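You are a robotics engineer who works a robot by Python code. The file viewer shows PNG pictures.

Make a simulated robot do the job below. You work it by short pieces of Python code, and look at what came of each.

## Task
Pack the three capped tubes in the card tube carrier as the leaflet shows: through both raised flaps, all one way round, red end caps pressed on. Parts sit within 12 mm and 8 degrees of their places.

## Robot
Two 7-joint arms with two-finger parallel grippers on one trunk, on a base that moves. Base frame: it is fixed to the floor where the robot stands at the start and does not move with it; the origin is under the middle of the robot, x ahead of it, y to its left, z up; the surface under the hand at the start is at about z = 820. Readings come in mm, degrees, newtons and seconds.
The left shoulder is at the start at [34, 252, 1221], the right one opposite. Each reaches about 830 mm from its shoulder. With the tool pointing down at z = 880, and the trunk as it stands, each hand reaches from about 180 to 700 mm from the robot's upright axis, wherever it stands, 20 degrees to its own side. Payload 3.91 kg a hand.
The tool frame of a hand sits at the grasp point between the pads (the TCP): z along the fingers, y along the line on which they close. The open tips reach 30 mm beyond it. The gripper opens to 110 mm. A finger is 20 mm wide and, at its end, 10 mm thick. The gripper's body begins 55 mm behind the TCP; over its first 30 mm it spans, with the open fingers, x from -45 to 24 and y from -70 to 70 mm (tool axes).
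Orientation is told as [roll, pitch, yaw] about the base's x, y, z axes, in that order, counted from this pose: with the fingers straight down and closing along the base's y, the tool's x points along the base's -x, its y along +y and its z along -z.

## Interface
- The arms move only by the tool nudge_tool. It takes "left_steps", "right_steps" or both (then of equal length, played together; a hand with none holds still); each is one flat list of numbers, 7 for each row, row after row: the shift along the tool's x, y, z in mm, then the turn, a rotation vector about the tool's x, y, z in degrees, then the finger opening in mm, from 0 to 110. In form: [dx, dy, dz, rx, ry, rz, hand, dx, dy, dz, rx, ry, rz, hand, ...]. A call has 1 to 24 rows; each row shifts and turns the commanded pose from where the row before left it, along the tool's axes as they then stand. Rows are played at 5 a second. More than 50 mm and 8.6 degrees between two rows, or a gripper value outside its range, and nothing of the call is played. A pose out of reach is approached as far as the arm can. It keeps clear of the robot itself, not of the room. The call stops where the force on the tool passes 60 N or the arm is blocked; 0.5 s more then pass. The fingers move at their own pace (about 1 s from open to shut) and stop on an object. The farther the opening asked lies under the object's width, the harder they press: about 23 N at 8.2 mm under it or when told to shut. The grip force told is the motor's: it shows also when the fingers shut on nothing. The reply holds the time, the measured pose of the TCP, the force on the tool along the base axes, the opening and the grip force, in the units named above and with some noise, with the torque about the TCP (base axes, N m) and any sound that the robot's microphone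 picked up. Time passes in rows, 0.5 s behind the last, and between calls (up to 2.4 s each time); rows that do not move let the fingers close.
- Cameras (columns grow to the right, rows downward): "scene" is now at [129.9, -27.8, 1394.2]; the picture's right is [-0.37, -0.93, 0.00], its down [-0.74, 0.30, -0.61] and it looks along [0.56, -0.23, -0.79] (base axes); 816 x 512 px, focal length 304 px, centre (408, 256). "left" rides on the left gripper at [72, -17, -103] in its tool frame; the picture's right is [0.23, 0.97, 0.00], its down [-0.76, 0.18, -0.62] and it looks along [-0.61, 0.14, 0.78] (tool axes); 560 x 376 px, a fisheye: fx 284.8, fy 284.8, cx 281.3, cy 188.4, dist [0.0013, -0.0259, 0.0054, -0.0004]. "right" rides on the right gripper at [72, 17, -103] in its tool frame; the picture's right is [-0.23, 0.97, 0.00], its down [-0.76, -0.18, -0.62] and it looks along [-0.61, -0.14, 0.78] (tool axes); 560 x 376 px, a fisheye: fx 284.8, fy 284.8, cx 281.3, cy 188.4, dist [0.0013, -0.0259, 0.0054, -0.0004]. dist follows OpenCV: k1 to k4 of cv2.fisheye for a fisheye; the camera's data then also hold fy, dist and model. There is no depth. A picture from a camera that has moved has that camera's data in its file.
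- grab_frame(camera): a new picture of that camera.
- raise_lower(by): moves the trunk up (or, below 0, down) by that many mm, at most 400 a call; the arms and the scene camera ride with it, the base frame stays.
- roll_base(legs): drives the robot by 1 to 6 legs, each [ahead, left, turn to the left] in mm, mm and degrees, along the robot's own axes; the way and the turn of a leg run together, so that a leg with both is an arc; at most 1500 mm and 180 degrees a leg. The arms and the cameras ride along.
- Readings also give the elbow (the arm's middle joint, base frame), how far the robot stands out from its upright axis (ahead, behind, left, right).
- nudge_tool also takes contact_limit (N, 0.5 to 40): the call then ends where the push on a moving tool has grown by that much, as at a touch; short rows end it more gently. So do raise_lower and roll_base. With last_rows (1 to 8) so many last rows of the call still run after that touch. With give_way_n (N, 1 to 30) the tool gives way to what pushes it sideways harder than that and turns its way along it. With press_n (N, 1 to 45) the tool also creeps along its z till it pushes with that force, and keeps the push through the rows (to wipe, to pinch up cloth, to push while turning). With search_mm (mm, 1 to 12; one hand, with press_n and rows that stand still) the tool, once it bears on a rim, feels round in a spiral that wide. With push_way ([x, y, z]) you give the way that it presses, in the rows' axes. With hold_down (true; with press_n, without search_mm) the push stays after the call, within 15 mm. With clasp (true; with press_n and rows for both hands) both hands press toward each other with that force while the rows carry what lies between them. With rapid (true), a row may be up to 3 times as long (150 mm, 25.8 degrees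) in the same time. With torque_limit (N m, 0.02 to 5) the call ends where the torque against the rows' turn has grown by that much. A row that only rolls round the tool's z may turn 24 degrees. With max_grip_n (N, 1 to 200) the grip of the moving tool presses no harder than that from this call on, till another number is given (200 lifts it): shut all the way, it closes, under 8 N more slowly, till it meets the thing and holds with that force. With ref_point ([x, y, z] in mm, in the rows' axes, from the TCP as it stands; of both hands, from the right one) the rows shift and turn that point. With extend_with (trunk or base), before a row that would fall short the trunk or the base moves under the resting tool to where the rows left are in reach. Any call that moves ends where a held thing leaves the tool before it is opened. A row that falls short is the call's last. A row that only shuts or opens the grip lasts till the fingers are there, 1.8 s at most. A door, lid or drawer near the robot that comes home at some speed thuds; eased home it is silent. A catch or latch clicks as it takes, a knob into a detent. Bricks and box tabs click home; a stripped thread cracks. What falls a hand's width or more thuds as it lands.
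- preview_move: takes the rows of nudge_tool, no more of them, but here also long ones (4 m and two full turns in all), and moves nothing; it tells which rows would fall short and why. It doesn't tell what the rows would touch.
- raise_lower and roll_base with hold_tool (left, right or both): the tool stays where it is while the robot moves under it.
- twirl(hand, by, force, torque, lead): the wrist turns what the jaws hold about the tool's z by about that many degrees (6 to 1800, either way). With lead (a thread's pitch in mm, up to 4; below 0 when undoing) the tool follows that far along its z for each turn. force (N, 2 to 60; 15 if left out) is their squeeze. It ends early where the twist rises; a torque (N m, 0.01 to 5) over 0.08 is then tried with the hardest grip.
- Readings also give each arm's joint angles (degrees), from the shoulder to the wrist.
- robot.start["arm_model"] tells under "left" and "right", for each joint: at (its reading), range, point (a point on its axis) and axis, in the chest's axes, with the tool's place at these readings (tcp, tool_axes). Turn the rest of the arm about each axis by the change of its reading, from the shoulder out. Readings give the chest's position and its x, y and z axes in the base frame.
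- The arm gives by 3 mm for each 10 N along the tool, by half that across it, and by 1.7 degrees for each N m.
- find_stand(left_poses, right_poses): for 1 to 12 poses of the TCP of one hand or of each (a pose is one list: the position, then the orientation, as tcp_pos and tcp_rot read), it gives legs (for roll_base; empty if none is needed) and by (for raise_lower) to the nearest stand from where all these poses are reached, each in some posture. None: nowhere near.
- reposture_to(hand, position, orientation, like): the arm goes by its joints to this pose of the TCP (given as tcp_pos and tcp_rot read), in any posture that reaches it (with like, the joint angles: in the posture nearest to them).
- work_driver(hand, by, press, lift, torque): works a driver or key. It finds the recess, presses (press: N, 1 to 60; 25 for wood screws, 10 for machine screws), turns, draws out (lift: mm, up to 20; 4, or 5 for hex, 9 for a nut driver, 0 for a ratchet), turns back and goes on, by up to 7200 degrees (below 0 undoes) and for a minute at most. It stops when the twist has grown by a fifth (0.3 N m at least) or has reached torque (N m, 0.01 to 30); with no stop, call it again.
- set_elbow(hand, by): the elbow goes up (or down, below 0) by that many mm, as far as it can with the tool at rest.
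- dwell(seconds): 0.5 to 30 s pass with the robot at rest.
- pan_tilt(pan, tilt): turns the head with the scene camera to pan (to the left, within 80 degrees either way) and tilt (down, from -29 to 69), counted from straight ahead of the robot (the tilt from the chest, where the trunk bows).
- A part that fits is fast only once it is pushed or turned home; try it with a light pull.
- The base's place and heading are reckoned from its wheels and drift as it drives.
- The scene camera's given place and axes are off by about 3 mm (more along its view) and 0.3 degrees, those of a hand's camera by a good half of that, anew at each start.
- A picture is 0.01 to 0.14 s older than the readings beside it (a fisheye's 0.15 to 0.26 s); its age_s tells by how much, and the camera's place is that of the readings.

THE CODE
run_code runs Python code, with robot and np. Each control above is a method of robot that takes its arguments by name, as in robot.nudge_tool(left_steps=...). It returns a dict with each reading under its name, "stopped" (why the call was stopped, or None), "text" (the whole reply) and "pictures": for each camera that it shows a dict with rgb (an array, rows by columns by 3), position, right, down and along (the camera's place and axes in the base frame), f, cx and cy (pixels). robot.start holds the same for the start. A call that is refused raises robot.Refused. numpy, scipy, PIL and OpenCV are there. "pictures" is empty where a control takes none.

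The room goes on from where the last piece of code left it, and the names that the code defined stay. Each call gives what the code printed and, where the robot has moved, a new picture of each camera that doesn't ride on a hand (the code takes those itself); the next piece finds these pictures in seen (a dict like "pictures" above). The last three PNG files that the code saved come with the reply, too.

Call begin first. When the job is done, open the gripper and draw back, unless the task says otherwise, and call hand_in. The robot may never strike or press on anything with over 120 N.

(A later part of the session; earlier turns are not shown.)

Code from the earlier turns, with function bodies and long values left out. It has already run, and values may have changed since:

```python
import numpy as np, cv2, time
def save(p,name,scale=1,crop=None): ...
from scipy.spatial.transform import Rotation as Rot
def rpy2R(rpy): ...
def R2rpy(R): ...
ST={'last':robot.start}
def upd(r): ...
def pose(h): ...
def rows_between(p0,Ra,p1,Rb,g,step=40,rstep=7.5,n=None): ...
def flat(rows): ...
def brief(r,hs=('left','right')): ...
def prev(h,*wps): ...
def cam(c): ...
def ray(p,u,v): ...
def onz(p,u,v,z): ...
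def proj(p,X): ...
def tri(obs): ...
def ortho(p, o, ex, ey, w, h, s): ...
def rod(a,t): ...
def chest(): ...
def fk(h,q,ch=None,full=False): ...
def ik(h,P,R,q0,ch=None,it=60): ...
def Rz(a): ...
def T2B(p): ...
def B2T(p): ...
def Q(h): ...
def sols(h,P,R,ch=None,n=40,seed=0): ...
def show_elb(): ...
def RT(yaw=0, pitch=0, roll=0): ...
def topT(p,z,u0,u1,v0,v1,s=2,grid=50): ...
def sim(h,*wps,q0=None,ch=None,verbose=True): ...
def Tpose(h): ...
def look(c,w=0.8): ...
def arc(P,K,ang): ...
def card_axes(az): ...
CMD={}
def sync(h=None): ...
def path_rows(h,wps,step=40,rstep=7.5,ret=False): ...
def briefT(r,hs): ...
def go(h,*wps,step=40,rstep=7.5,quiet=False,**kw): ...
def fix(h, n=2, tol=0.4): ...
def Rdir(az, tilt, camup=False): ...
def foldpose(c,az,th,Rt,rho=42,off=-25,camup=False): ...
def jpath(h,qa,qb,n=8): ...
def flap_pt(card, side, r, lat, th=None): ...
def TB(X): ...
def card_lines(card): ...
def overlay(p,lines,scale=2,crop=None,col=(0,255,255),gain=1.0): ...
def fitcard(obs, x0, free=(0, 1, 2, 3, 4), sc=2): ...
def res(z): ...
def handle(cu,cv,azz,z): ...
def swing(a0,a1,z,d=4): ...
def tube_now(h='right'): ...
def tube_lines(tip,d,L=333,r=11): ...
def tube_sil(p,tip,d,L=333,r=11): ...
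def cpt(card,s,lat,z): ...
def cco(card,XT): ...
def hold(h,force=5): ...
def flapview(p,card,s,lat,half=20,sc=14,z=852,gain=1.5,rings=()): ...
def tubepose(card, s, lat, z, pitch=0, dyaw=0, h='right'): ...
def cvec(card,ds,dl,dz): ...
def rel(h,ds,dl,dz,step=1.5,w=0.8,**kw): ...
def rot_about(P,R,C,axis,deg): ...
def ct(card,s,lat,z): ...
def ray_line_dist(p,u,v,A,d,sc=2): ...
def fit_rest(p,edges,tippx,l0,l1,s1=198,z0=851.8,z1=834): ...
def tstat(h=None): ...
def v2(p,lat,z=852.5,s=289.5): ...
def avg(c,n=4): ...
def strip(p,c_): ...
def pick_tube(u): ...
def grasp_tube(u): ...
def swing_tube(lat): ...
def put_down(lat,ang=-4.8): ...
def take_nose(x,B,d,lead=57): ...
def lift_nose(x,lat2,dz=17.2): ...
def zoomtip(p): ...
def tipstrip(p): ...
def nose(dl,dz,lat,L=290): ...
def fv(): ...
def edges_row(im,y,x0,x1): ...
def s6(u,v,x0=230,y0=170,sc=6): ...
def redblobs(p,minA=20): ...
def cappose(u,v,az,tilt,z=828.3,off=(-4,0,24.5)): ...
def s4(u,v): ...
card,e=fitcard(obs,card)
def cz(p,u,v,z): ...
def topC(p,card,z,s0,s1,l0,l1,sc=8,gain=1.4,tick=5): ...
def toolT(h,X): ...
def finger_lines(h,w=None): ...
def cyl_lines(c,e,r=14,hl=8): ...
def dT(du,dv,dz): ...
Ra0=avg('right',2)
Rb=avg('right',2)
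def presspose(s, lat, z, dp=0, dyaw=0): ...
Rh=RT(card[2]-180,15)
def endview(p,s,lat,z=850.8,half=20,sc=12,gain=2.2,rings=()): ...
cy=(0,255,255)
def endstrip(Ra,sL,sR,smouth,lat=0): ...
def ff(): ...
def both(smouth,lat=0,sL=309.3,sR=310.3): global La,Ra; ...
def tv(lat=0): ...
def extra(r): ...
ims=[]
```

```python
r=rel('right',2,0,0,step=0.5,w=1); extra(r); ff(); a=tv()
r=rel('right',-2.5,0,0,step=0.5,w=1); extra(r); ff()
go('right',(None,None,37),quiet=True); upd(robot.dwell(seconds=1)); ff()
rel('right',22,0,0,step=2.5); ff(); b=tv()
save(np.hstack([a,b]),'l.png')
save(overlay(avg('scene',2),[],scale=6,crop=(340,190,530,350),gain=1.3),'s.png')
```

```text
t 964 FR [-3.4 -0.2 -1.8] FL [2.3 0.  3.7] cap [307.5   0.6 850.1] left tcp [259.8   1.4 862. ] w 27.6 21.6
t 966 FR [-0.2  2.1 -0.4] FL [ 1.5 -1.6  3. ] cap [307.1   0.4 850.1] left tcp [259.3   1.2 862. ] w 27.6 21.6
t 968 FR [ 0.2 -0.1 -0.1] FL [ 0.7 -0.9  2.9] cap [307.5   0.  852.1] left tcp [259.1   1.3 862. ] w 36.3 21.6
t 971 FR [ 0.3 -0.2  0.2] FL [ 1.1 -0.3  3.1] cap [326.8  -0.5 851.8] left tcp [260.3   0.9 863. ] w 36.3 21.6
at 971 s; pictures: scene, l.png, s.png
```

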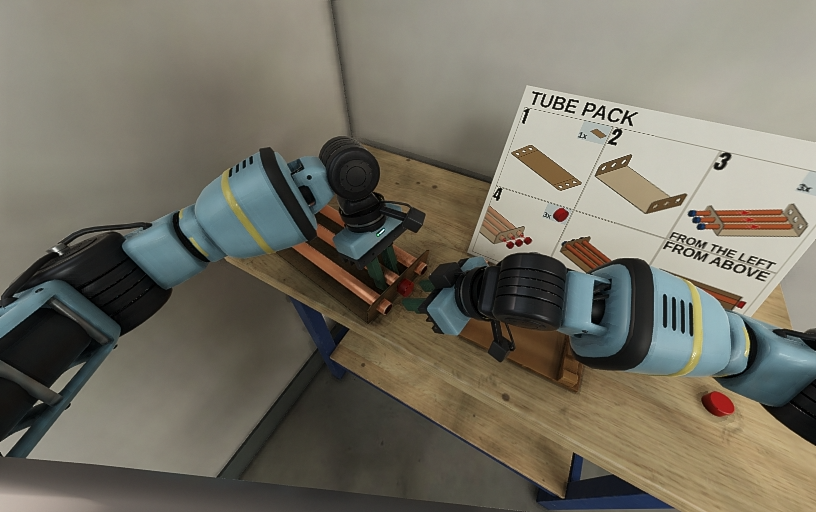

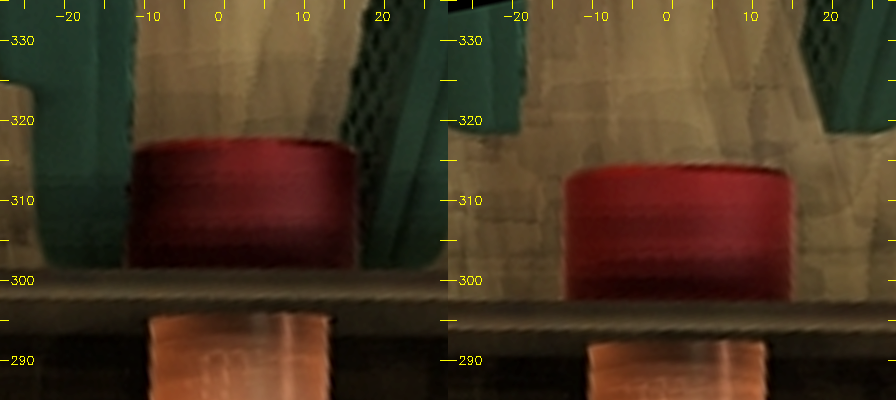

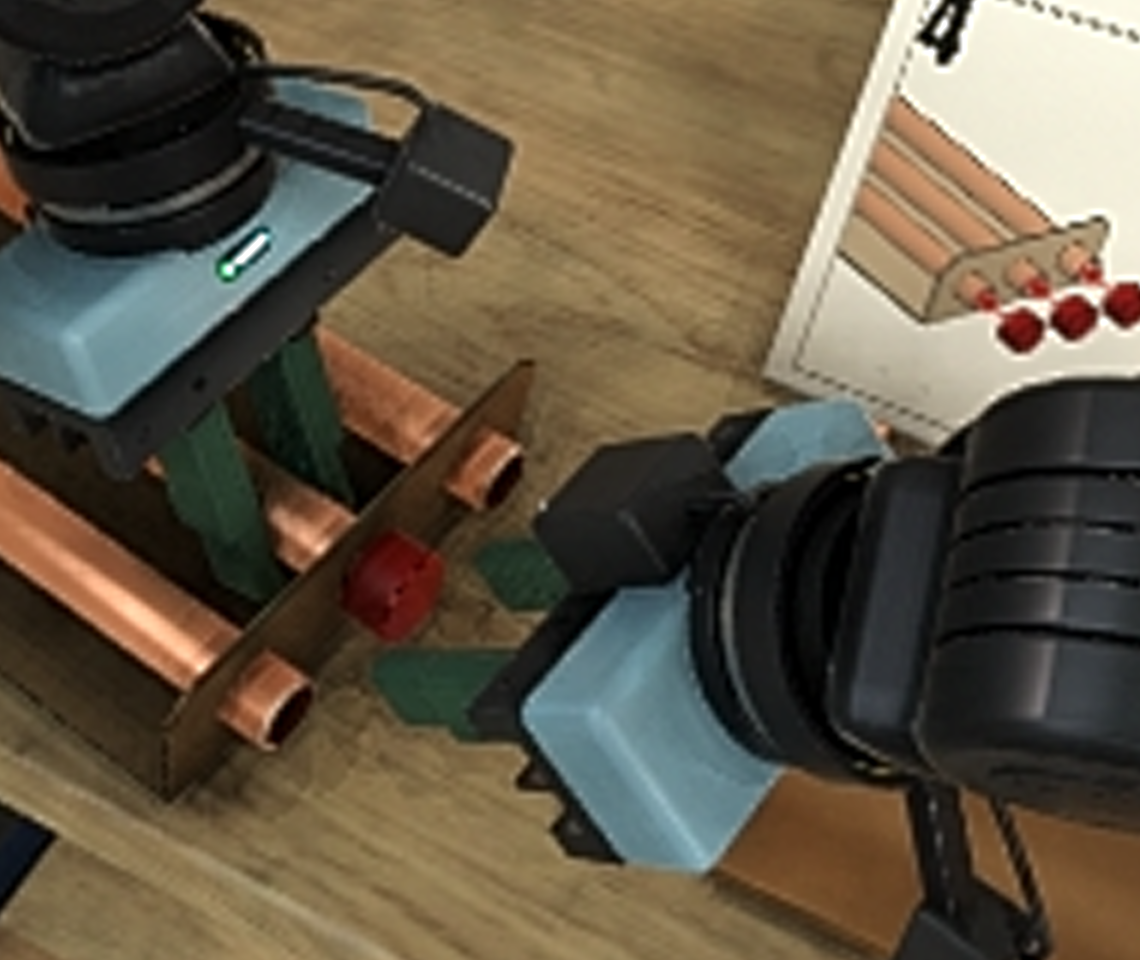

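```python
rel('right',15,0,45,step=5)
rel('left',-2.5,0,0.4,step=0.6)
go('left',(None,None,33),quiet=True); upd(robot.dwell(seconds=1))
La=avg('left',2); save(topC(La,card,850.8,270,335,-70,70,8),'l.png')
rel('left',-8,0,75,step=5)
print(Q('right'))
for az in (-120,-90,-60,-30,0,60,90,110,130):
    P,R=cappose(490,-360,az,45,off=(-5,0,25))
    S=sols('right',P,R,n=25)
    S=[q for q in S if B2T(fk('right',q)[2])[3][2]>900]
    S.sort(key=lambda q:np.abs(q-Q('right')).max())
    print(az,len(S))
    for q in S[:3]:
        pts=B2T(fk('right',q)[2]); print('    ',q,'elbow',pts[3],'wrist',pts[5])
```

```text
[ 90.7  34.6 -73.6 124.1  49.2 -62.3  30.7]
-120 8
     [ 118.5   58.9 -113.7  106.8   93.  -111.3   13.3] elbow [ 455.1 -493.2 1105.3] wrist [ 564.2 -231.3  983.8]
     [ 136.9   51.  -139.6  106.8  102.   -97.4   11.4] elbow [ 467.9 -460.8 1166.3] wrist [ 564.2 -231.3  983.8]
     [ 138.6   49.6 -142.4  106.8  103.2  -95.5   11. ] elbow [ 469.  -455.2 1173.8] wrist [ 564.2 -231.3  983.8]
-90 5
     [ 123.3   57.5 -121.6  121.    77.1 -110.3   -0.4] elbow [ 458.6 -487.5 1118.3] wrist [ 489.9 -211.4  983.8]
     [ 138.2   49.6 -141.3  121.    83.8  -97.8    1.8] elbow [ 469.5 -454.6 1172.7] wrist [ 489.9 -211.4  983.8]
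     [ 139.7   48.4 -143.4  121.    84.6  -96.1    1.9] elbow [ 470.4 -449.3 1179.4] wrist [ 489.9 -211.4  983.8]
-60 9
     [ 126.6   60.5 -129.6  135.7   55.5 -108.1  -16.5] elbow [ 448.6 -504.2 1124.2] wrist [ 415.6 -231.3  983.8]
     [ 129.7   59.1 -133.3  135.7   56.6 -106.3  -15.2] elbow [ 451.7 -498.7 1133.8] wrist [ 415.6 -231.3  983.8]
     [ 138.8   53.2 -144.8  135.7   60.2  -99.2  -10.7] elbow [ 461.  -474.6 1168.2] wrist [ 415.7 -231.3  983.8]
-30 0
0 0
60 15
     [ 60.1 111.8 -76.3 129.9 155.8  -6.9  93.7] elbow [ 255.8 -635.9 1202.9] wrist [ 415.7 -488.6  983.9]
     [ 58.4 112.  -75.1 129.9 161.6  -6.7  88.2] elbow [ 258.  -634.5 1205.4] wrist [ 415.8 -488.6  983.9]
     [-13.3  41.2  42.8 129.9  82.6 -66.6 143.5] elbow [ 132.8 -597.4  925.6] wrist [ 415.7 -488.6  983.9]
90 15
     [ 114.2  104.8 -111.3  115.   129.4  -48.4   97.9] elbow [ 246.5 -649.9 1110.5] wrist [ 489.9 -508.5  983.9]
     [ 39.3 108.2 -53.2 115.  161.7 -36.   71.3] elbow [ 300.3 -620.2 1200.2] wrist [ 490.  -508.5  983.9]
     [ 38.9 108.3 -52.9 115.  162.  -35.9  71.1] elbow [ 300.8 -619.8 1200.8] wrist [ 490.  -508.5  983.9]
110 16
     [ 151.2  100.7 -140.8  105.9  126.3  -69.3   87.8] elbow [ 279.5 -637.1 1074.2] wrist [ 540.7 -499.6  984. ]
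     [ 10.9  53.5  26.5 105.9 102.9 -97.7 100.7] elbow [ 250.5 -589.8  930.6] wrist [ 540.8 -499.6  983.9]
     [ 12.3 109.  -26.9 105.9 161.6 -51.3  59.9] elbow [ 343.9 -595.8 1201.3] wrist [ 540.8 -499.6  983.9]
130 18
     [ 24.6  82.7 -12.2  98.4 125.2 -83.7  75.6] elbow [ 324.2 -615.7 1066.5] wrist [ 585.5 -473.8  983.9]
     [ 20.9  68.6   4.7  98.4 113.1 -96.9  82.9] elbow [ 305.8 -603.7  995.3] wrist [ 585.5 -473.7  984. ]
     [ 82.4  88.  -76.   98.4 131.4 -78.2  71.2] elbow [ 335.2 -613.3 1099. ] wrist [ 585.3 -473.8  983.9]
at 982 s; pictures: scene, l.png
```

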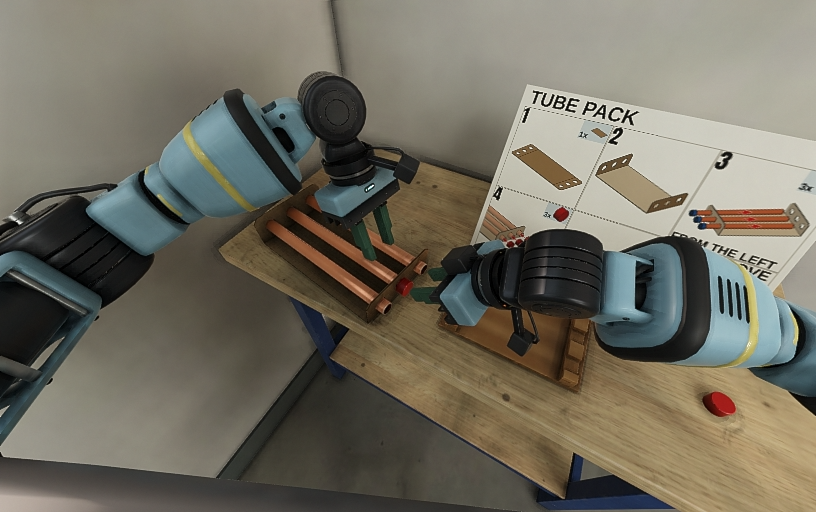

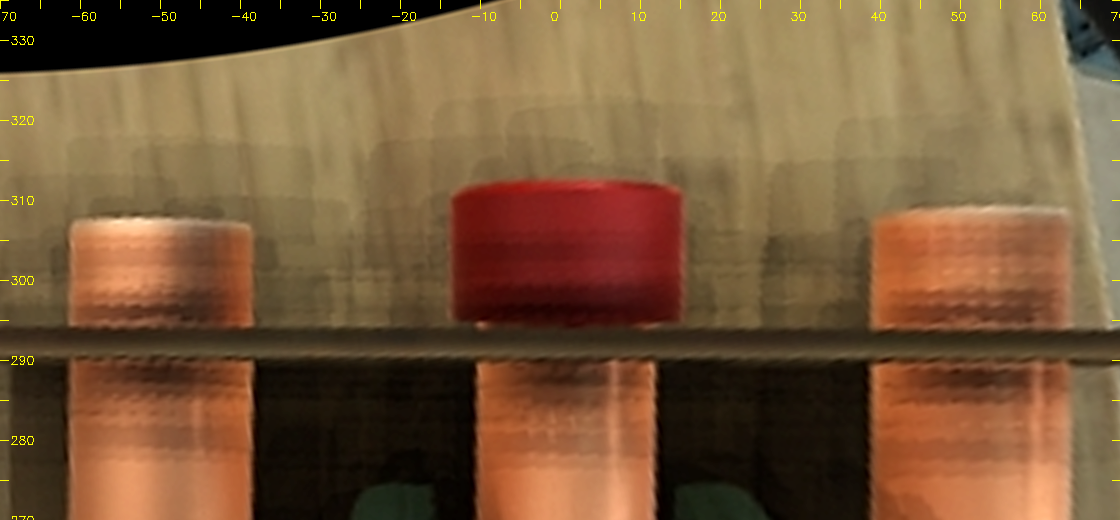

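```python
for az in (-90,-105):
    P,R=cappose(490,-360,az,45,off=(-5,0,25))
    W3=[(T2B([460,-60,950]),RT(85,-15)),(T2B([490,-200,930]),RT(az+180,15)),(P+dT(0,20,60),R),(P,R)]
    sim('right',*W3); prev('right',*W3)
```

```text
ok [106.8  43.3 -73.4 122.3  83.1 -87.3  16.2] elbow [ 486.6 -409.9 1072.7] wrist [ 455.7 -108.9 1133.6] elbow vmax -383
ok [ 110.9   52.4  -81.7  121.    87.9 -109.3    2.4] elbow [ 472.  -458.1 1091.7] wrist [ 489.9 -150.7 1113.5] elbow vmax -423
ok [ 134.9   54.7 -124.   123.2   87.1 -112.8    0.3] elbow [ 461.7 -475.4 1161.3] wrist [ 489.9 -191.4 1043.8] elbow vmax -467
ok [ 128.4   55.5 -128.1  121.    79.1 -106.6    0.4] elbow [ 462.5 -479.2 1134.9] wrist [ 489.9 -211.4  983.8] elbow vmax -478
every row is in reach
ok [106.8  43.3 -73.4 122.3  83.1 -87.3  16.2] elbow [ 486.6 -409.9 1072.7] wrist [ 455.7 -108.9 1133.6] elbow vmax -383
ok [ 110.2   52.4  -80.7  118.7   90.9 -109.3   15.6] elbow [ 471.6 -458.5 1089.5] wrist [ 502.7 -152.4 1113.5] elbow vmax -423
ok [ 134.    54.8 -122.8  115.8   95.3 -112.8    7.7] elbow [ 462.2 -475.4 1158.2] wrist [ 528.4 -196.5 1043.8] elbow vmax -467
ok [ 127.6   55.5 -126.3  113.7   88.3 -106.4    6.7] elbow [ 462.9 -478.7 1132.8] wrist [ 528.4 -216.4  983.8] elbow vmax -478
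every row is in reach
at 982 s; pictures: scene
```

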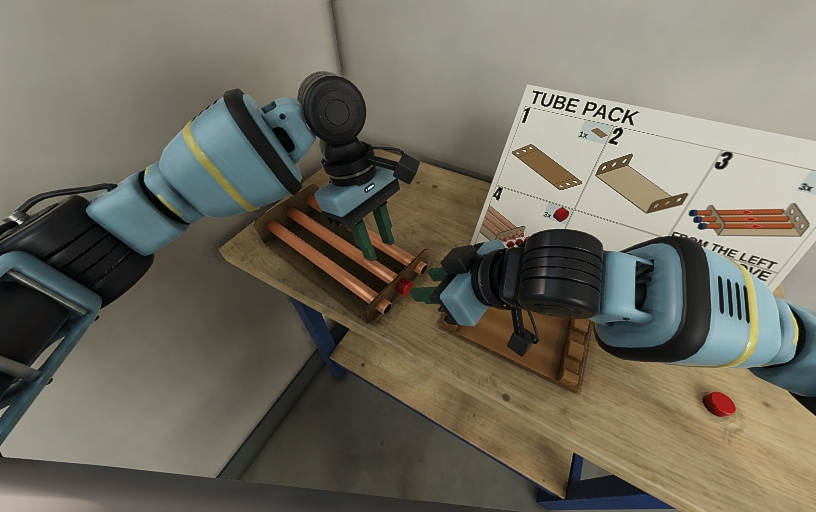

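```python
def camclear(h,q):
    p,R,pts=fk(h,q); c=p+R@np.array([78,17 if h=='right' else -17,-112.]); w=pts[5]; a=-fk(h,q,None,True)[3][4]
    a=(pts[4]-w)/np.linalg.norm(pts[4]-w); al=(c-w)@a; return np.linalg.norm(c-w-al*a),al
def sim2(h,*wps,q0=None):
    q=Q(h) if q0 is None else np.array(q0,float); p,R,_=fk(h,q)
    for w in wps:
        p1=np.array(w[0],float); R1=w[1]; rv=Rot.from_matrix(R.T@R1).as_rotvec(); n=max(2,int(max(np.linalg.norm(p1-p)/20,np.degrees(np.linalg.norm(rv))/5))); ok=True; cmin=999
        for i in range(1,n+1):
            q,o=ik(h,p+(p1-p)*i/n,R@Rot.from_rotvec(rv*i/n).as_matrix(),q); ok&=o; d,al=camclear(h,q)
            if al>45: cmin=min(cmin,d)
        pts=B2T(fk(h,q)[2]); print('ok' if ok else 'FAIL',q,'elbow',pts[3],'wrist',pts[5],'camclear %.0f'%cmin); p,R=p1,R1
    return q
for az in (90,100):
    P,R=cappose(490,-360,az,45,off=(-5,0,25))
    W3=[(T2B([470,-70,940]),RT(70,-30)),(T2B([500,-230,925]),RT(20,-15)),(T2B([495,-360,915]),RT(-30,0)),(T2B([490,-380,915]),RT(az-180+15,22)),(P+dT(0,-10,60),R),(P,R)]
    sim2('right',*W3); prev('right',*W3)
upd(robot.pan_tilt(pan=-65,tilt=25)); upd(robot.dwell(seconds=.6)); Sr=cam('scene'); 
pts=np.array([[246,-650,1110],[490,-508,984],[490,-360,828],[349,-478,820],[828,-478,820]])
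im=overlay(Sr,[],scale=1.5).copy()
for uv in proj(Sr,TB(pts)): cv2.circle(im,(int(uv[0]*1.5),int(uv[1]*1.5)),6,(0,255,255),2)
save(im,'s.png'); upd(robot.pan_tilt(pan=-20,tilt=50))
```

```text
ok [ 97.6  52.  -69.  131.5  68.1 -75.6  30.9] elbow [ 463.4 -461.2 1046.4] wrist [ 437.5 -159.2 1104.6] camclear 999
ok [ 96.1  70.6 -66.9 135.6  72.4 -90.6  66.5] elbow [ 409.9 -550.6 1075.9] wrist [ 453.8 -246.8 1108.6] camclear 999
ok [ 92.3  90.5 -66.4 129.   88.6 -87.9  92.6] elbow [ 326.9 -618.6 1117. ] wrist [ 495. -360. 1105.] camclear 999
ok [ 90.9 101.8 -71.3 121.8 110.5 -69.9 114.6] elbow [ 272.9 -641.1 1144.1] wrist [ 508.4 -448.8 1091.2] camclear 999
ok [ 93.6 108.9 -85.5 117.5 136.6 -52.3  98.3] elbow [ 233.3 -651.  1152.6] wrist [ 490.  -518.5 1043.9] camclear 999
ok [ 91.5 103.6 -93.3 115.  136.8 -44.   92.2] elbow [ 260.2 -645.6 1137.7] wrist [ 490.  -508.5  983.9] camclear 999
every row is in reach
ok [ 97.6  52.  -69.  131.5  68.1 -75.6  30.9] elbow [ 463.4 -461.2 1046.4] wrist [ 437.5 -159.2 1104.6] camclear 999
ok [ 96.1  70.6 -66.9 135.6  72.4 -90.6  66.5] elbow [ 409.9 -550.6 1075.9] wrist [ 453.8 -246.8 1108.6] camclear 999
ok [ 92.3  90.5 -66.4 129.   88.6 -87.9  92.6] elbow [ 326.9 -618.6 1117. ] wrist [ 495. -360. 1105.] camclear 999
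ok [ 90.8  99.6 -70.4 119.7 111.5 -74.4 105.3] elbow [ 284.  -637.6 1138.6] wrist [ 520.  -444.5 1091.2] camclear 999
ok [ 91.2 105.  -82.  112.8 137.9 -60.6  91.2] elbow [ 255.5 -646.2 1147. ] wrist [ 515.8 -516.3 1043.9] camclear 999
ok [ 88.4 100.  -88.6 110.3 137.8 -52.7  85.4] elbow [ 279.9 -639.5 1131.8] wrist [ 515.8 -506.3  983.9] camclear 999
every row is in reach
at 986 s; pictures: scene, s.png
```

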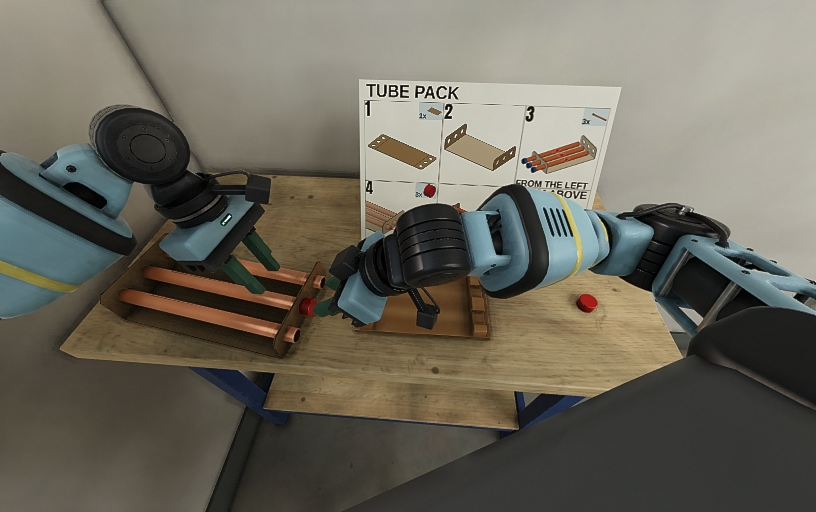

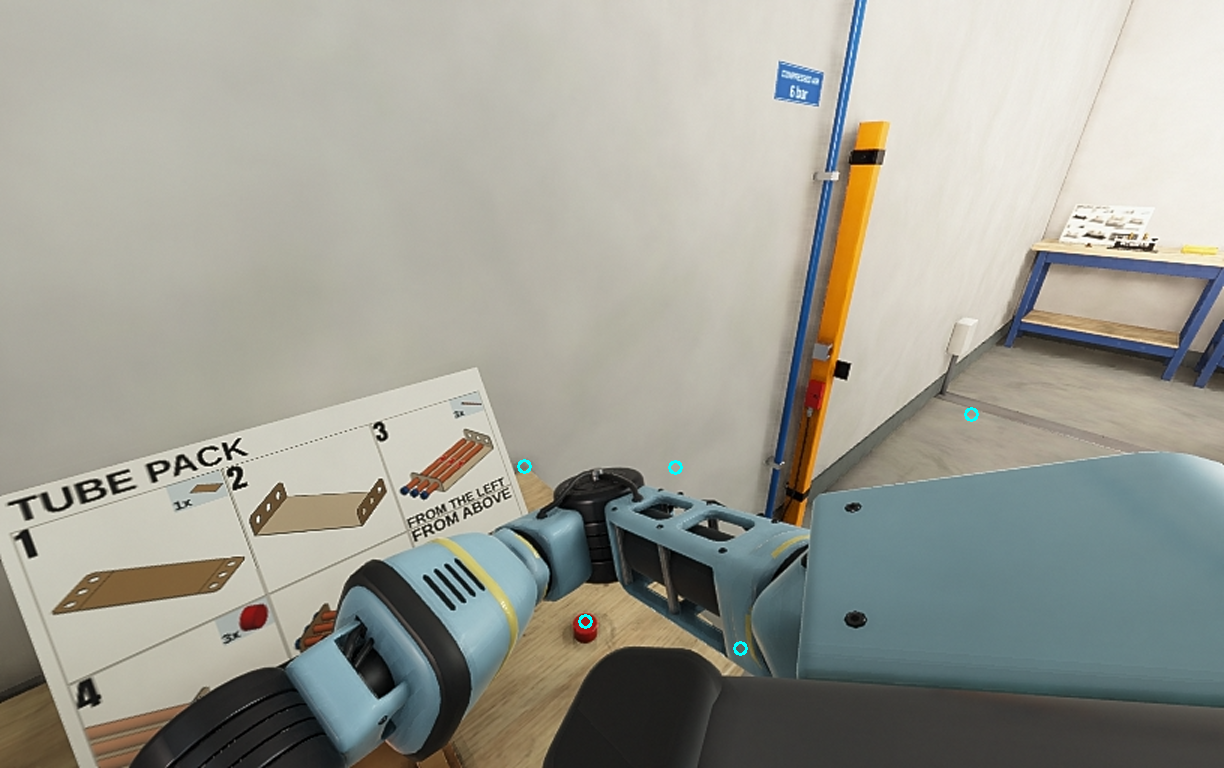

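```python
P,R=cappose(490,-360,90,45,off=(-5,0,25))
W3=[(T2B([470,-70,940]),RT(70,-30),44),(T2B([500,-230,925]),RT(20,-15)),(T2B([495,-360,915]),RT(-30,0))]
r=go('right',*W3,step=14,rstep=5); show_elb()
if not r['stopped']:
    r=go('right',(T2B([490,-380,915]),RT(-75,22)),(P+dT(0,-5,50),R),step=10,rstep=5); upd(robot.dwell(seconds=1)); show_elb()
Ra=avg('right',3); save(overlay(Ra,finger_lines('right'),gain=1.2),'r.png')
for c,st in redblobs(Ra,200): print(np.round(c,1),st,B2T(onz(Ra,*c,830)))
```

```text
t=993.2 stopped=None
 right T pos [ 491.9 -360.9  911.5] rot [  0.2   0.1 -30.2] F(T) [ 0.5 -0.6 -0.6] Tq [0.03, 0.03, 0.0] w 43.5 gf 0.1 elbow [ 322.4 -619.6 1117.3]
elbows(T) L [ 192.4  363.  1042.3] R [ 322.4 -619.6 1117.3] qL [102.4, 25.0, -65.6, 88.4, 88.4, -100.1, 117.9] qR [89.1, 91.1, -63.9, 129.4, 88.3, -86.9, 92.7] base [-48.2, -112.4, -0.2] chest [2.1, -113.1, 1126.1]
t=996.8 stopped=None
 right T pos [ 488.4 -378.7  897. ] rot [ -0.3  45.2 -90.4] F(T) [ 0.5  0.6 -0.7] Tq [0.0, -0.01, -0.01] w 43.5 gf 0.1 elbow [ 243.  -648.9 1151.2]
elbows(T) L [ 190.7  363.1 1044. ] R [ 238.4 -649.3 1152.1] qL [102.4, 25.0, -65.7, 88.4, 88.4, -100.0, 117.8] qR [92.1, 107.9, -86.5, 117.7, 136.7, -49.8, 97.2] base [-48.3, -112.4, -0.2] chest [1.8, -113.1, 1126.7]
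[288.8 151.8] [ 268  131   41   43 1342] [ 487.3 -353.1  830. ]
at 998 s; pictures: scene, r.png
```

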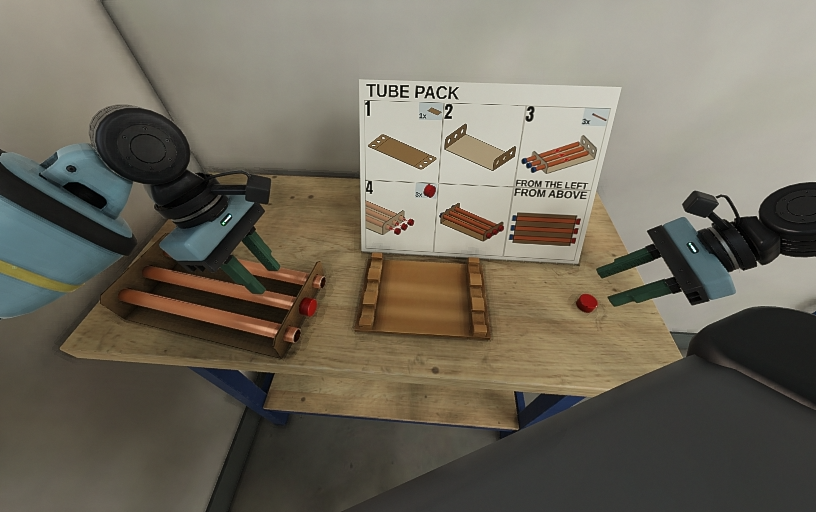

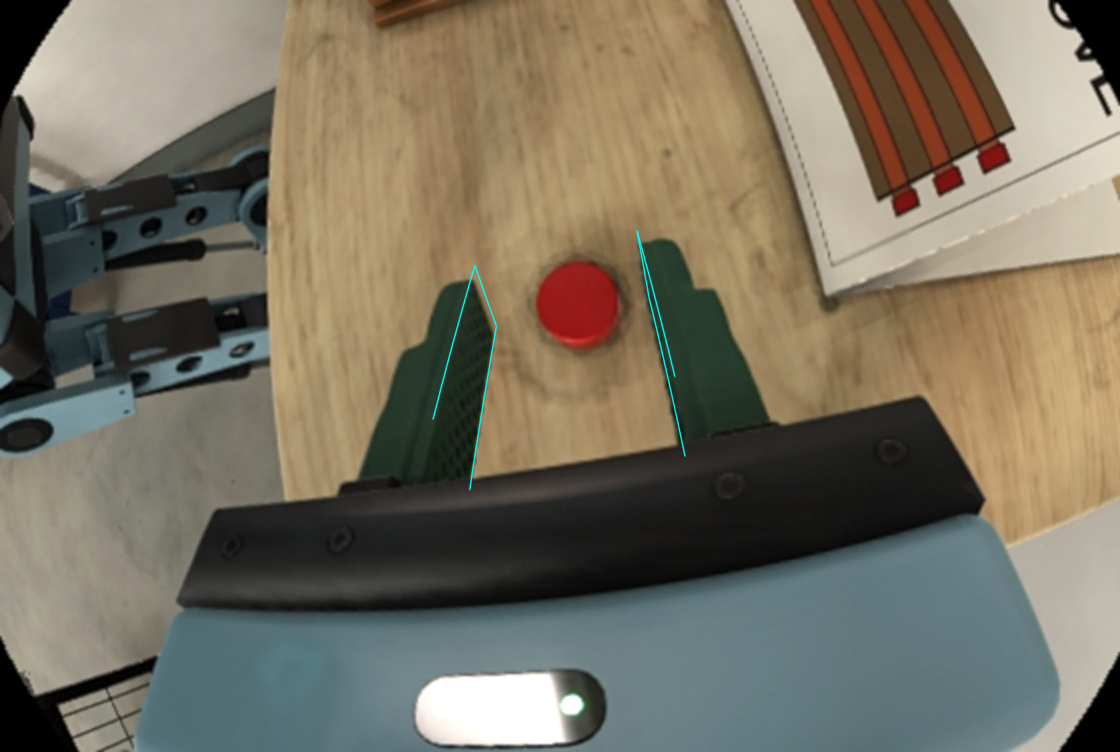

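```python
def capblob(p):
    im=p['rgb'].astype(float); m=((im[...,0]>25)&(im[...,0]>2.4*im[...,1])).astype(np.uint8); m[:100]=0; m[215:]=0; m[:,:220]=0; m[:,345:]=0
    n,lab,st,c=cv2.connectedComponentsWithStats(m); i=1+np.argmax(st[1:,4]); return c[i],st[i]
print('ref',capblob(Ra0),capblob(Rb))
P,R=cappose(487.3,-353.1,90,45,off=(-5,0,25))
go('right',(P+[0,0,20],R),step=4,quiet=True); upd(robot.dwell(seconds=.7))
go('right',(P+[0,0,4],R),step=2,contact_limit=3); upd(robot.dwell(seconds=.8))
Ra=avg('right',3); print(capblob(Ra),Tpose('right'))
save(np.hstack([overlay(q,[],gain=1.3,scale=5,crop=(215,90,365,220)) for q in (Ra0,Ra)]),'r.png')
```

```text
ref (array([280.7, 151.6]), array([ 253,  124,   56,   57, 2423], dtype=int32)) (array([281.2, 153.1]), array([ 255,  126,   50,   56, 2202], dtype=int32))
t=1002.7 stopped=None
 right T pos [ 486.  -366.4  850.7] rot [ -0.1  45.1 -90.1] F(T) [ 0.3  0.8 -0.4] Tq [-0.04, -0.01, 0.02] w 43.5 gf 0.0 elbow [ 262.6 -645.9 1138.4]
(array([286.1, 153.7]), array([ 259,  127,   54,   55, 2327], dtype=int32)) (array([ 486. , -366.4,  850.8]), array([ -0.1,  45.2, -90.3]))
at 1004 s; pictures: scene, r.png
```

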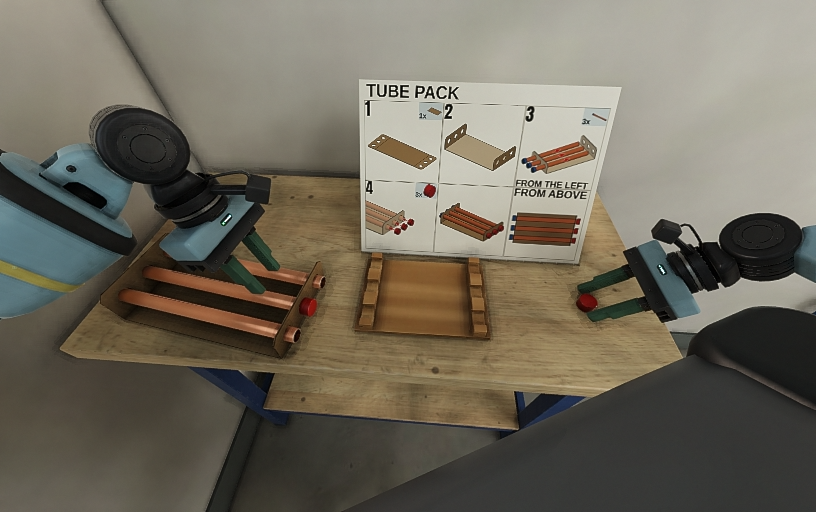

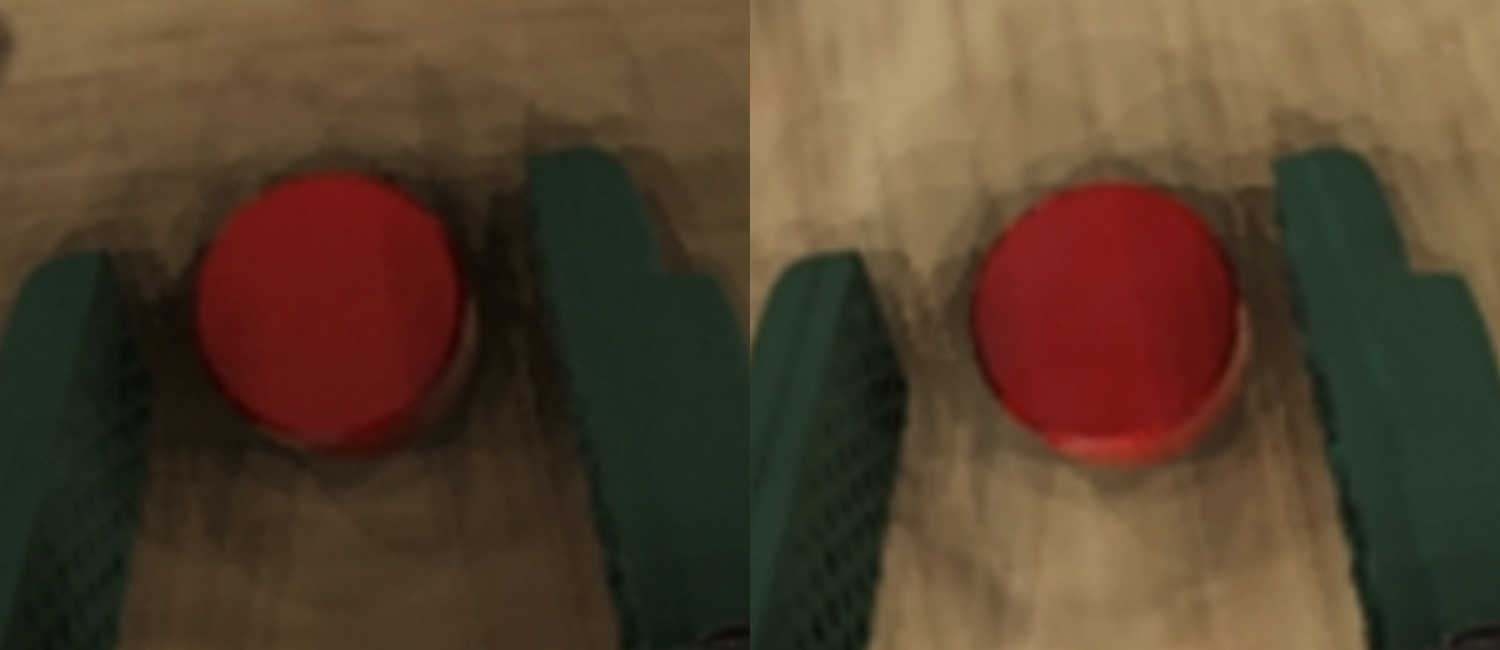

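```python
def touch_and_grip(h,P,R,ks=(2.2,1.2,0.2,-0.8,-1.8)):
    for k in ks:
        go(h,(P+[0,0,k],R),step=0.6,quiet=True); r=upd(robot.dwell(seconds=1)); print(k,Tpose(h)[0],r[h+'_mean force'])
        if r[h+'_mean force'][2]>0.8: break
    go(h,(P+[0,0,k+1.2],R),step=0.6,quiet=True); r=upd(robot.dwell(seconds=1)); print(Tpose(h)[0],r[h+'_mean force'])
    a=avg(h,2); print(capblob(a))
    go(h,(None,None,33),quiet=True); go(h,(None,None,0),quiet=True); r=upd(robot.dwell(seconds=1)); briefT(r,(h,)); print(r[h+'_mean force'])
    p,R=CMD[h]; go(h,(p+[0,0,15],R),step=2,quiet=True); upd(robot.dwell(seconds=.7))
    b=avg(h,2); print(capblob(b)); return a,b
a,b=touch_and_grip('right',P+dT(2,-0.4,0),R)
save(np.hstack([overlay(q,[],gain=1.3,scale=4,crop=(215,90,345,220)) for q in (a,b,Rb)]),'r.png')
```

```text
2.2 [ 487.4 -367.4  850. ] [0.01, 0.02, -0.28]
1.2 [ 487.1 -367.6  847.6] [0.12, 0.01, 0.47]
0.2 [ 487.1 -367.5  847.6] [-1.02, -1.91, 3.02]
[ 487.2 -367.6  848.3] [-0.03, -0.03, -0.07]
(array([281.5, 152.5]), array([ 254,  126,   55,   56, 2369], dtype=int32))
t=1012.8 stopped=None
 right T pos [ 487.2 -367.6  848.3] rot [ -0.1  45.1 -90.3] F(T) [ 0.   0.9 -0.4] Tq [0.04, -0.04, 0.02] w 27.9 gf 23.4 elbow [ 264.8 -646.8 1139.9]
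[-0.18, 0.07, -0.09]
(array([281. , 152.5]), array([ 255,  126,   52,   55, 2247], dtype=int32))
at 1015 s; pictures: scene, r.png
```

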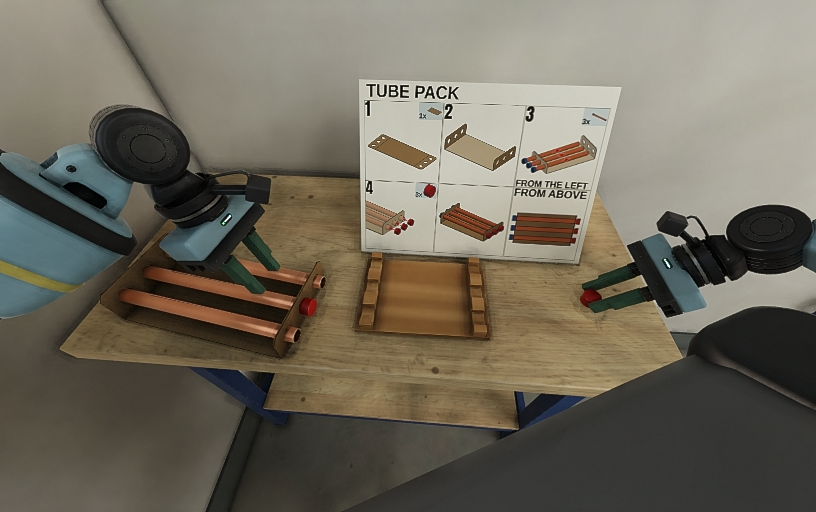

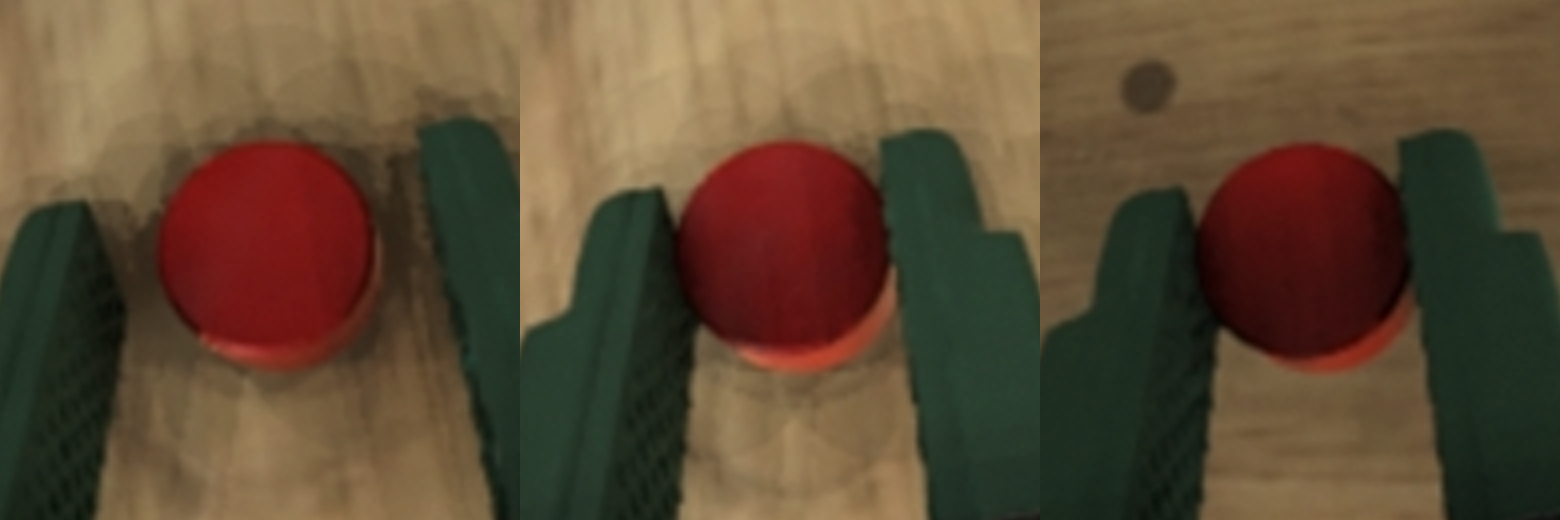

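```python
p,R=CMD['right']
WB=[(p+dT(0,-5,40),R),(T2B([490,-380,915]),RT(-75,22)),(T2B([495,-360,915]),RT(-30,0)),(T2B([500,-230,925]),RT(20,-15)),(T2B([460,-70,940]),RT(70,-30)),presspose(370,45,900)]
r=go('right',*WB,step=13,rstep=5); upd(robot.dwell(seconds=.6)); show_elb()
upd(robot.pan_tilt(pan=5,tilt=50))
def left_onto(lat):
    go('left',(cpt(card,252,lat,930),Rh,33),step=8,quiet=True); upd(robot.dwell(seconds=.7))
    go('left',(cpt(card,255,lat,900),Rh,33),step=5,quiet=True); upd(robot.dwell(seconds=.8))
    La=avg('left',2); save(topC(La,card,850.8,240,335,-70,70,7),'l0.png')
left_onto(50.7)
```

```text
t=1027.7 stopped=None
 right T pos [373.6  40.  913. ] rot [  0.1 -45.   80.5] F(T) [-0.2 -0.6  0.9] Tq [-0.01, 0.03, -0.03] w 27.9 gf 23.2 elbow [ 465.8 -373.   982.3]
elbows(T) L [ 191.2  363.8 1042.7] R [ 465.8 -373.   982.3] qL [102.2, 25.0, -65.8, 88.2, 88.3, -99.8, 117.7] qR [88.5, 34.6, -75.3, 133.9, 42.8, -68.1, 39.0] base [-48.3, -112.4, -0.2] chest [0.9, -113.2, 1129.1]
at 1035 s; pictures: scene, l0.png
```

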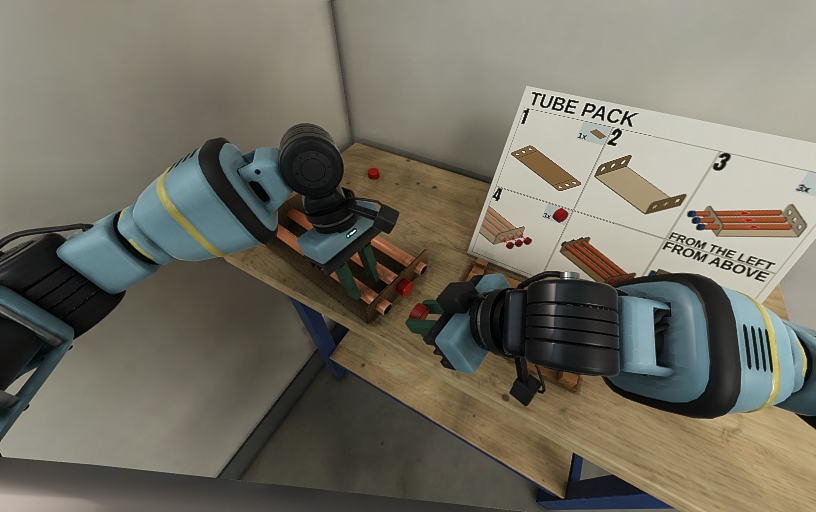

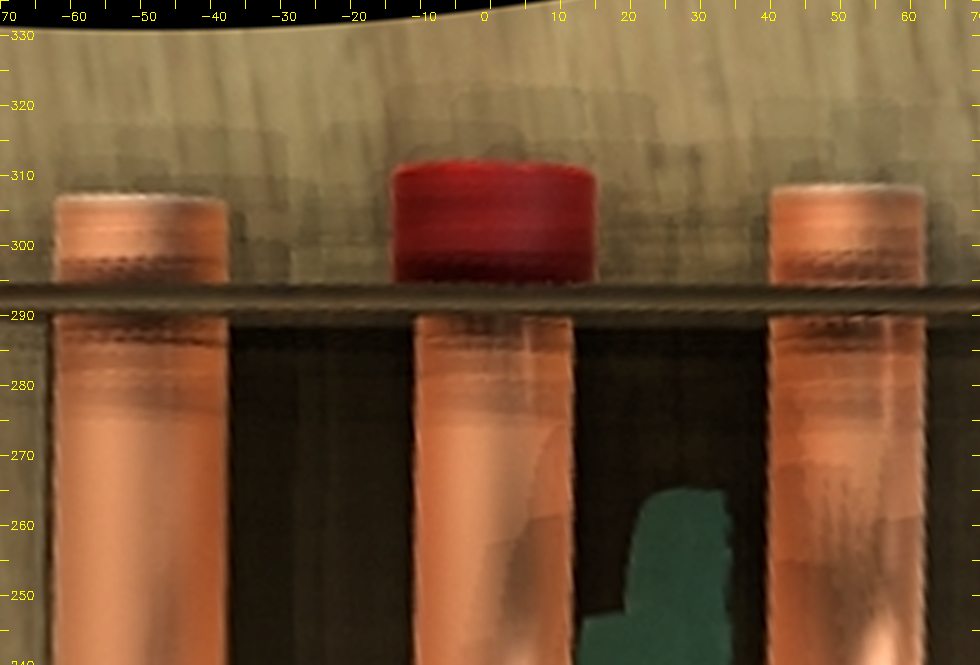

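```python
r=go('left',(cpt(card,257,51,864),Rh),step=2.5,contact_limit=3); upd(robot.dwell(seconds=.7))
go('left',(None,None,0),quiet=True); r=upd(robot.dwell(seconds=1)); print(r['left_grip_width'],r['left_mean force'])
go('right',presspose(345,50,883),step=4,quiet=True); upd(robot.dwell(seconds=.7))
Rv1=avg('right',3)
r=go('right',presspose(326,50,852.3),step=2.5,contact_limit=3); upd(robot.dwell(seconds=.8)); show_elb()
def both2(smouth,lat,refs):
    global La,Ra
    La=avg('left',3); Ra=avg('right',3); ff()
    a=topC(La,card,850.8,288,338,lat-40,lat+40,9)
    b=np.hstack([endview(Ra,s,l,rings=[(0,0,r,cy)],sc=9) for s,l,r in refs+[(smouth+16,lat,14),(smouth,lat,14)]])
    a=np.hstack([a,np.zeros((a.shape[0],b.shape[1]-a.shape[1],3),np.uint8)]); return np.vstack([a,b])
refs=[(306.8,-50,11),(311,0.8,14)]
save(np.hstack([endview(Rv1,s,l,rings=[(0,0,r,cy)],sc=9) for s,l,r in refs+[(308,51,11)]]),'r0.png')
save(both2(318.3,51,refs),'r.png')
```

```text
t=1038.1 stopped=None
 left T pos [394.7 170.7 861.2] rot [ 0.3 15.1 80.7] F(T) [ 0.2  0.3 -0.8] Tq [-0.01, 0.0, 0.0] w 32.7 gf 0.1 elbow [147.7 385.  998.1]
21.7 [-0.21, 0.31, 0.03]
t=1046.3 stopped=None
 right T pos [376.6  83.  864.5] rot [  0.1 -45.1  80.6] F(T) [ 0.3 -0.7 -0.5] Tq [0.0, 0.0, -0.01] w 27.9 gf 23.2 elbow [ 455.6 -338.   950.7]
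elbows(T) L [145.8 385.4 996.2] R [ 455.6 -338.   950.7] qL [91.9, 32.0, -67.6, 100.2, 82.6, -93.8, 120.1] qR [84.4, 27.7, -78.6, 123.6, 36.3, -64.0, 36.9] base [-48.3, -112.4, -0.2] chest [0.9, -113.2, 1129.1]
t 1047 FR [ 0.5 -0.1  0.2] FL [ 0.3  0.  -0.1] cap [327.   52.1 850.7] left tcp [257.9  49.  861.3] w 27.9 21.7
at 1047 s; pictures: scene, r0.png, r.png
```

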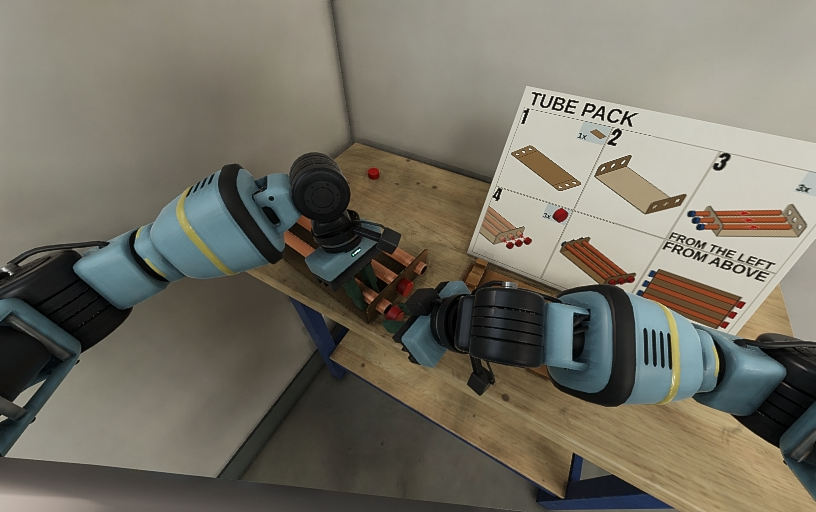

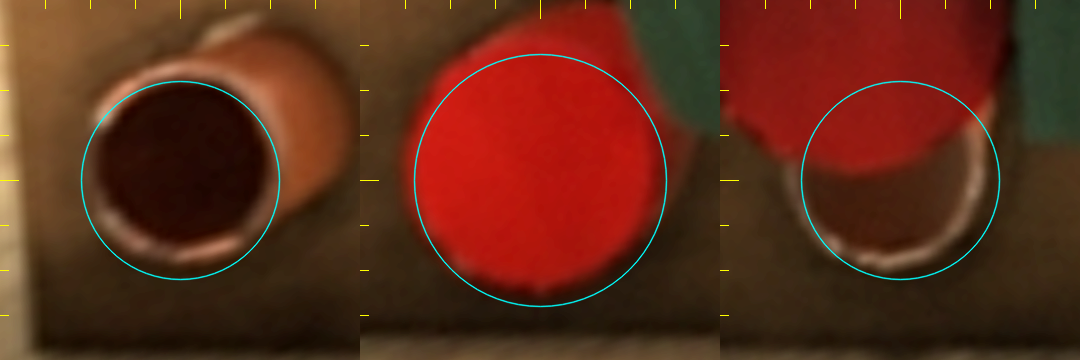

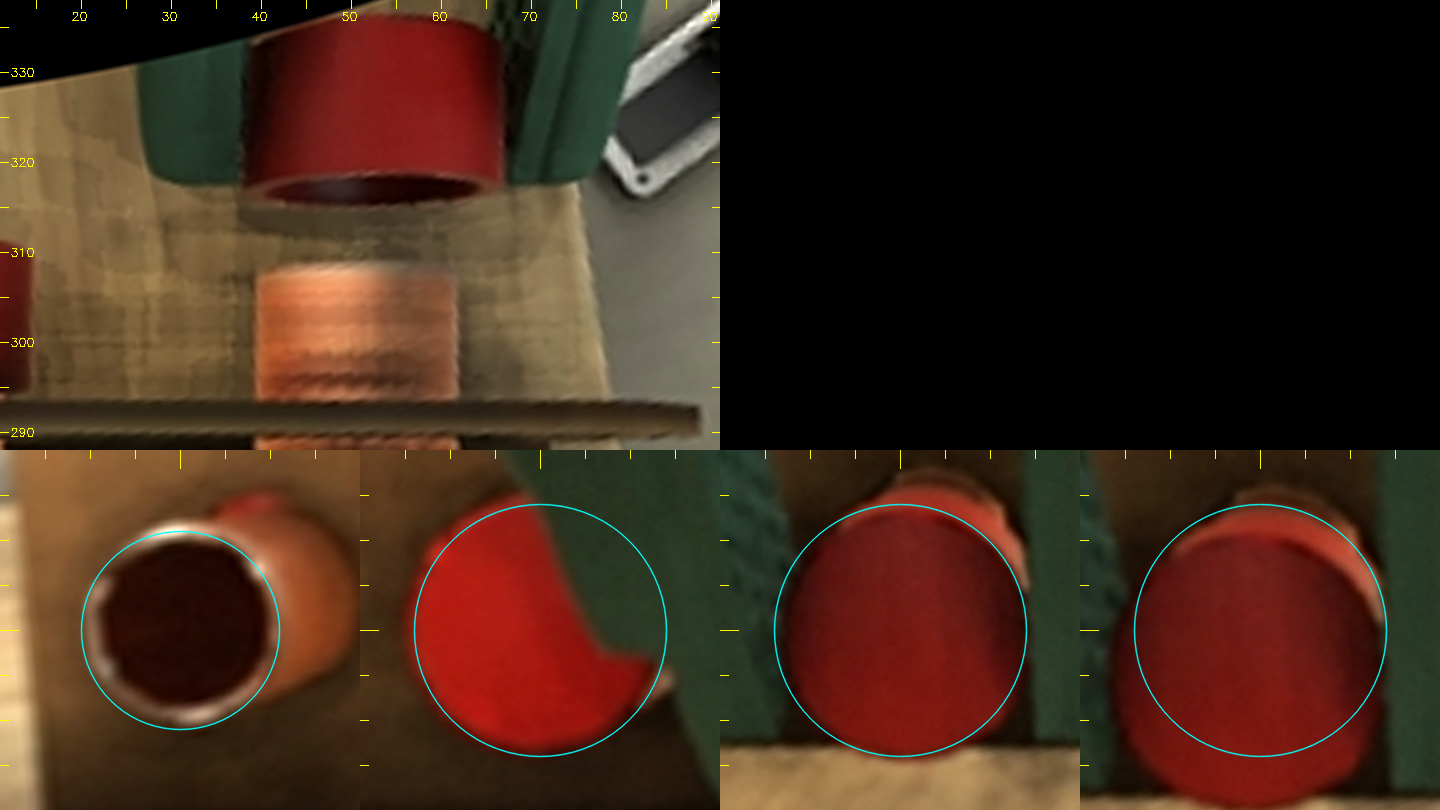

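```python
rel('right',-6,-1.3,1.4,step=0.7); save(both2(311,51,refs),'r.png')
```

```text
t 1050 FR [-0.1  0.   0. ] FL [-0.5 -0.4  0.1] cap [321.7  50.6 851.1] left tcp [257.9  49.  861.3] w 27.9 21.7
at 1050 s; pictures: scene, r.png
```

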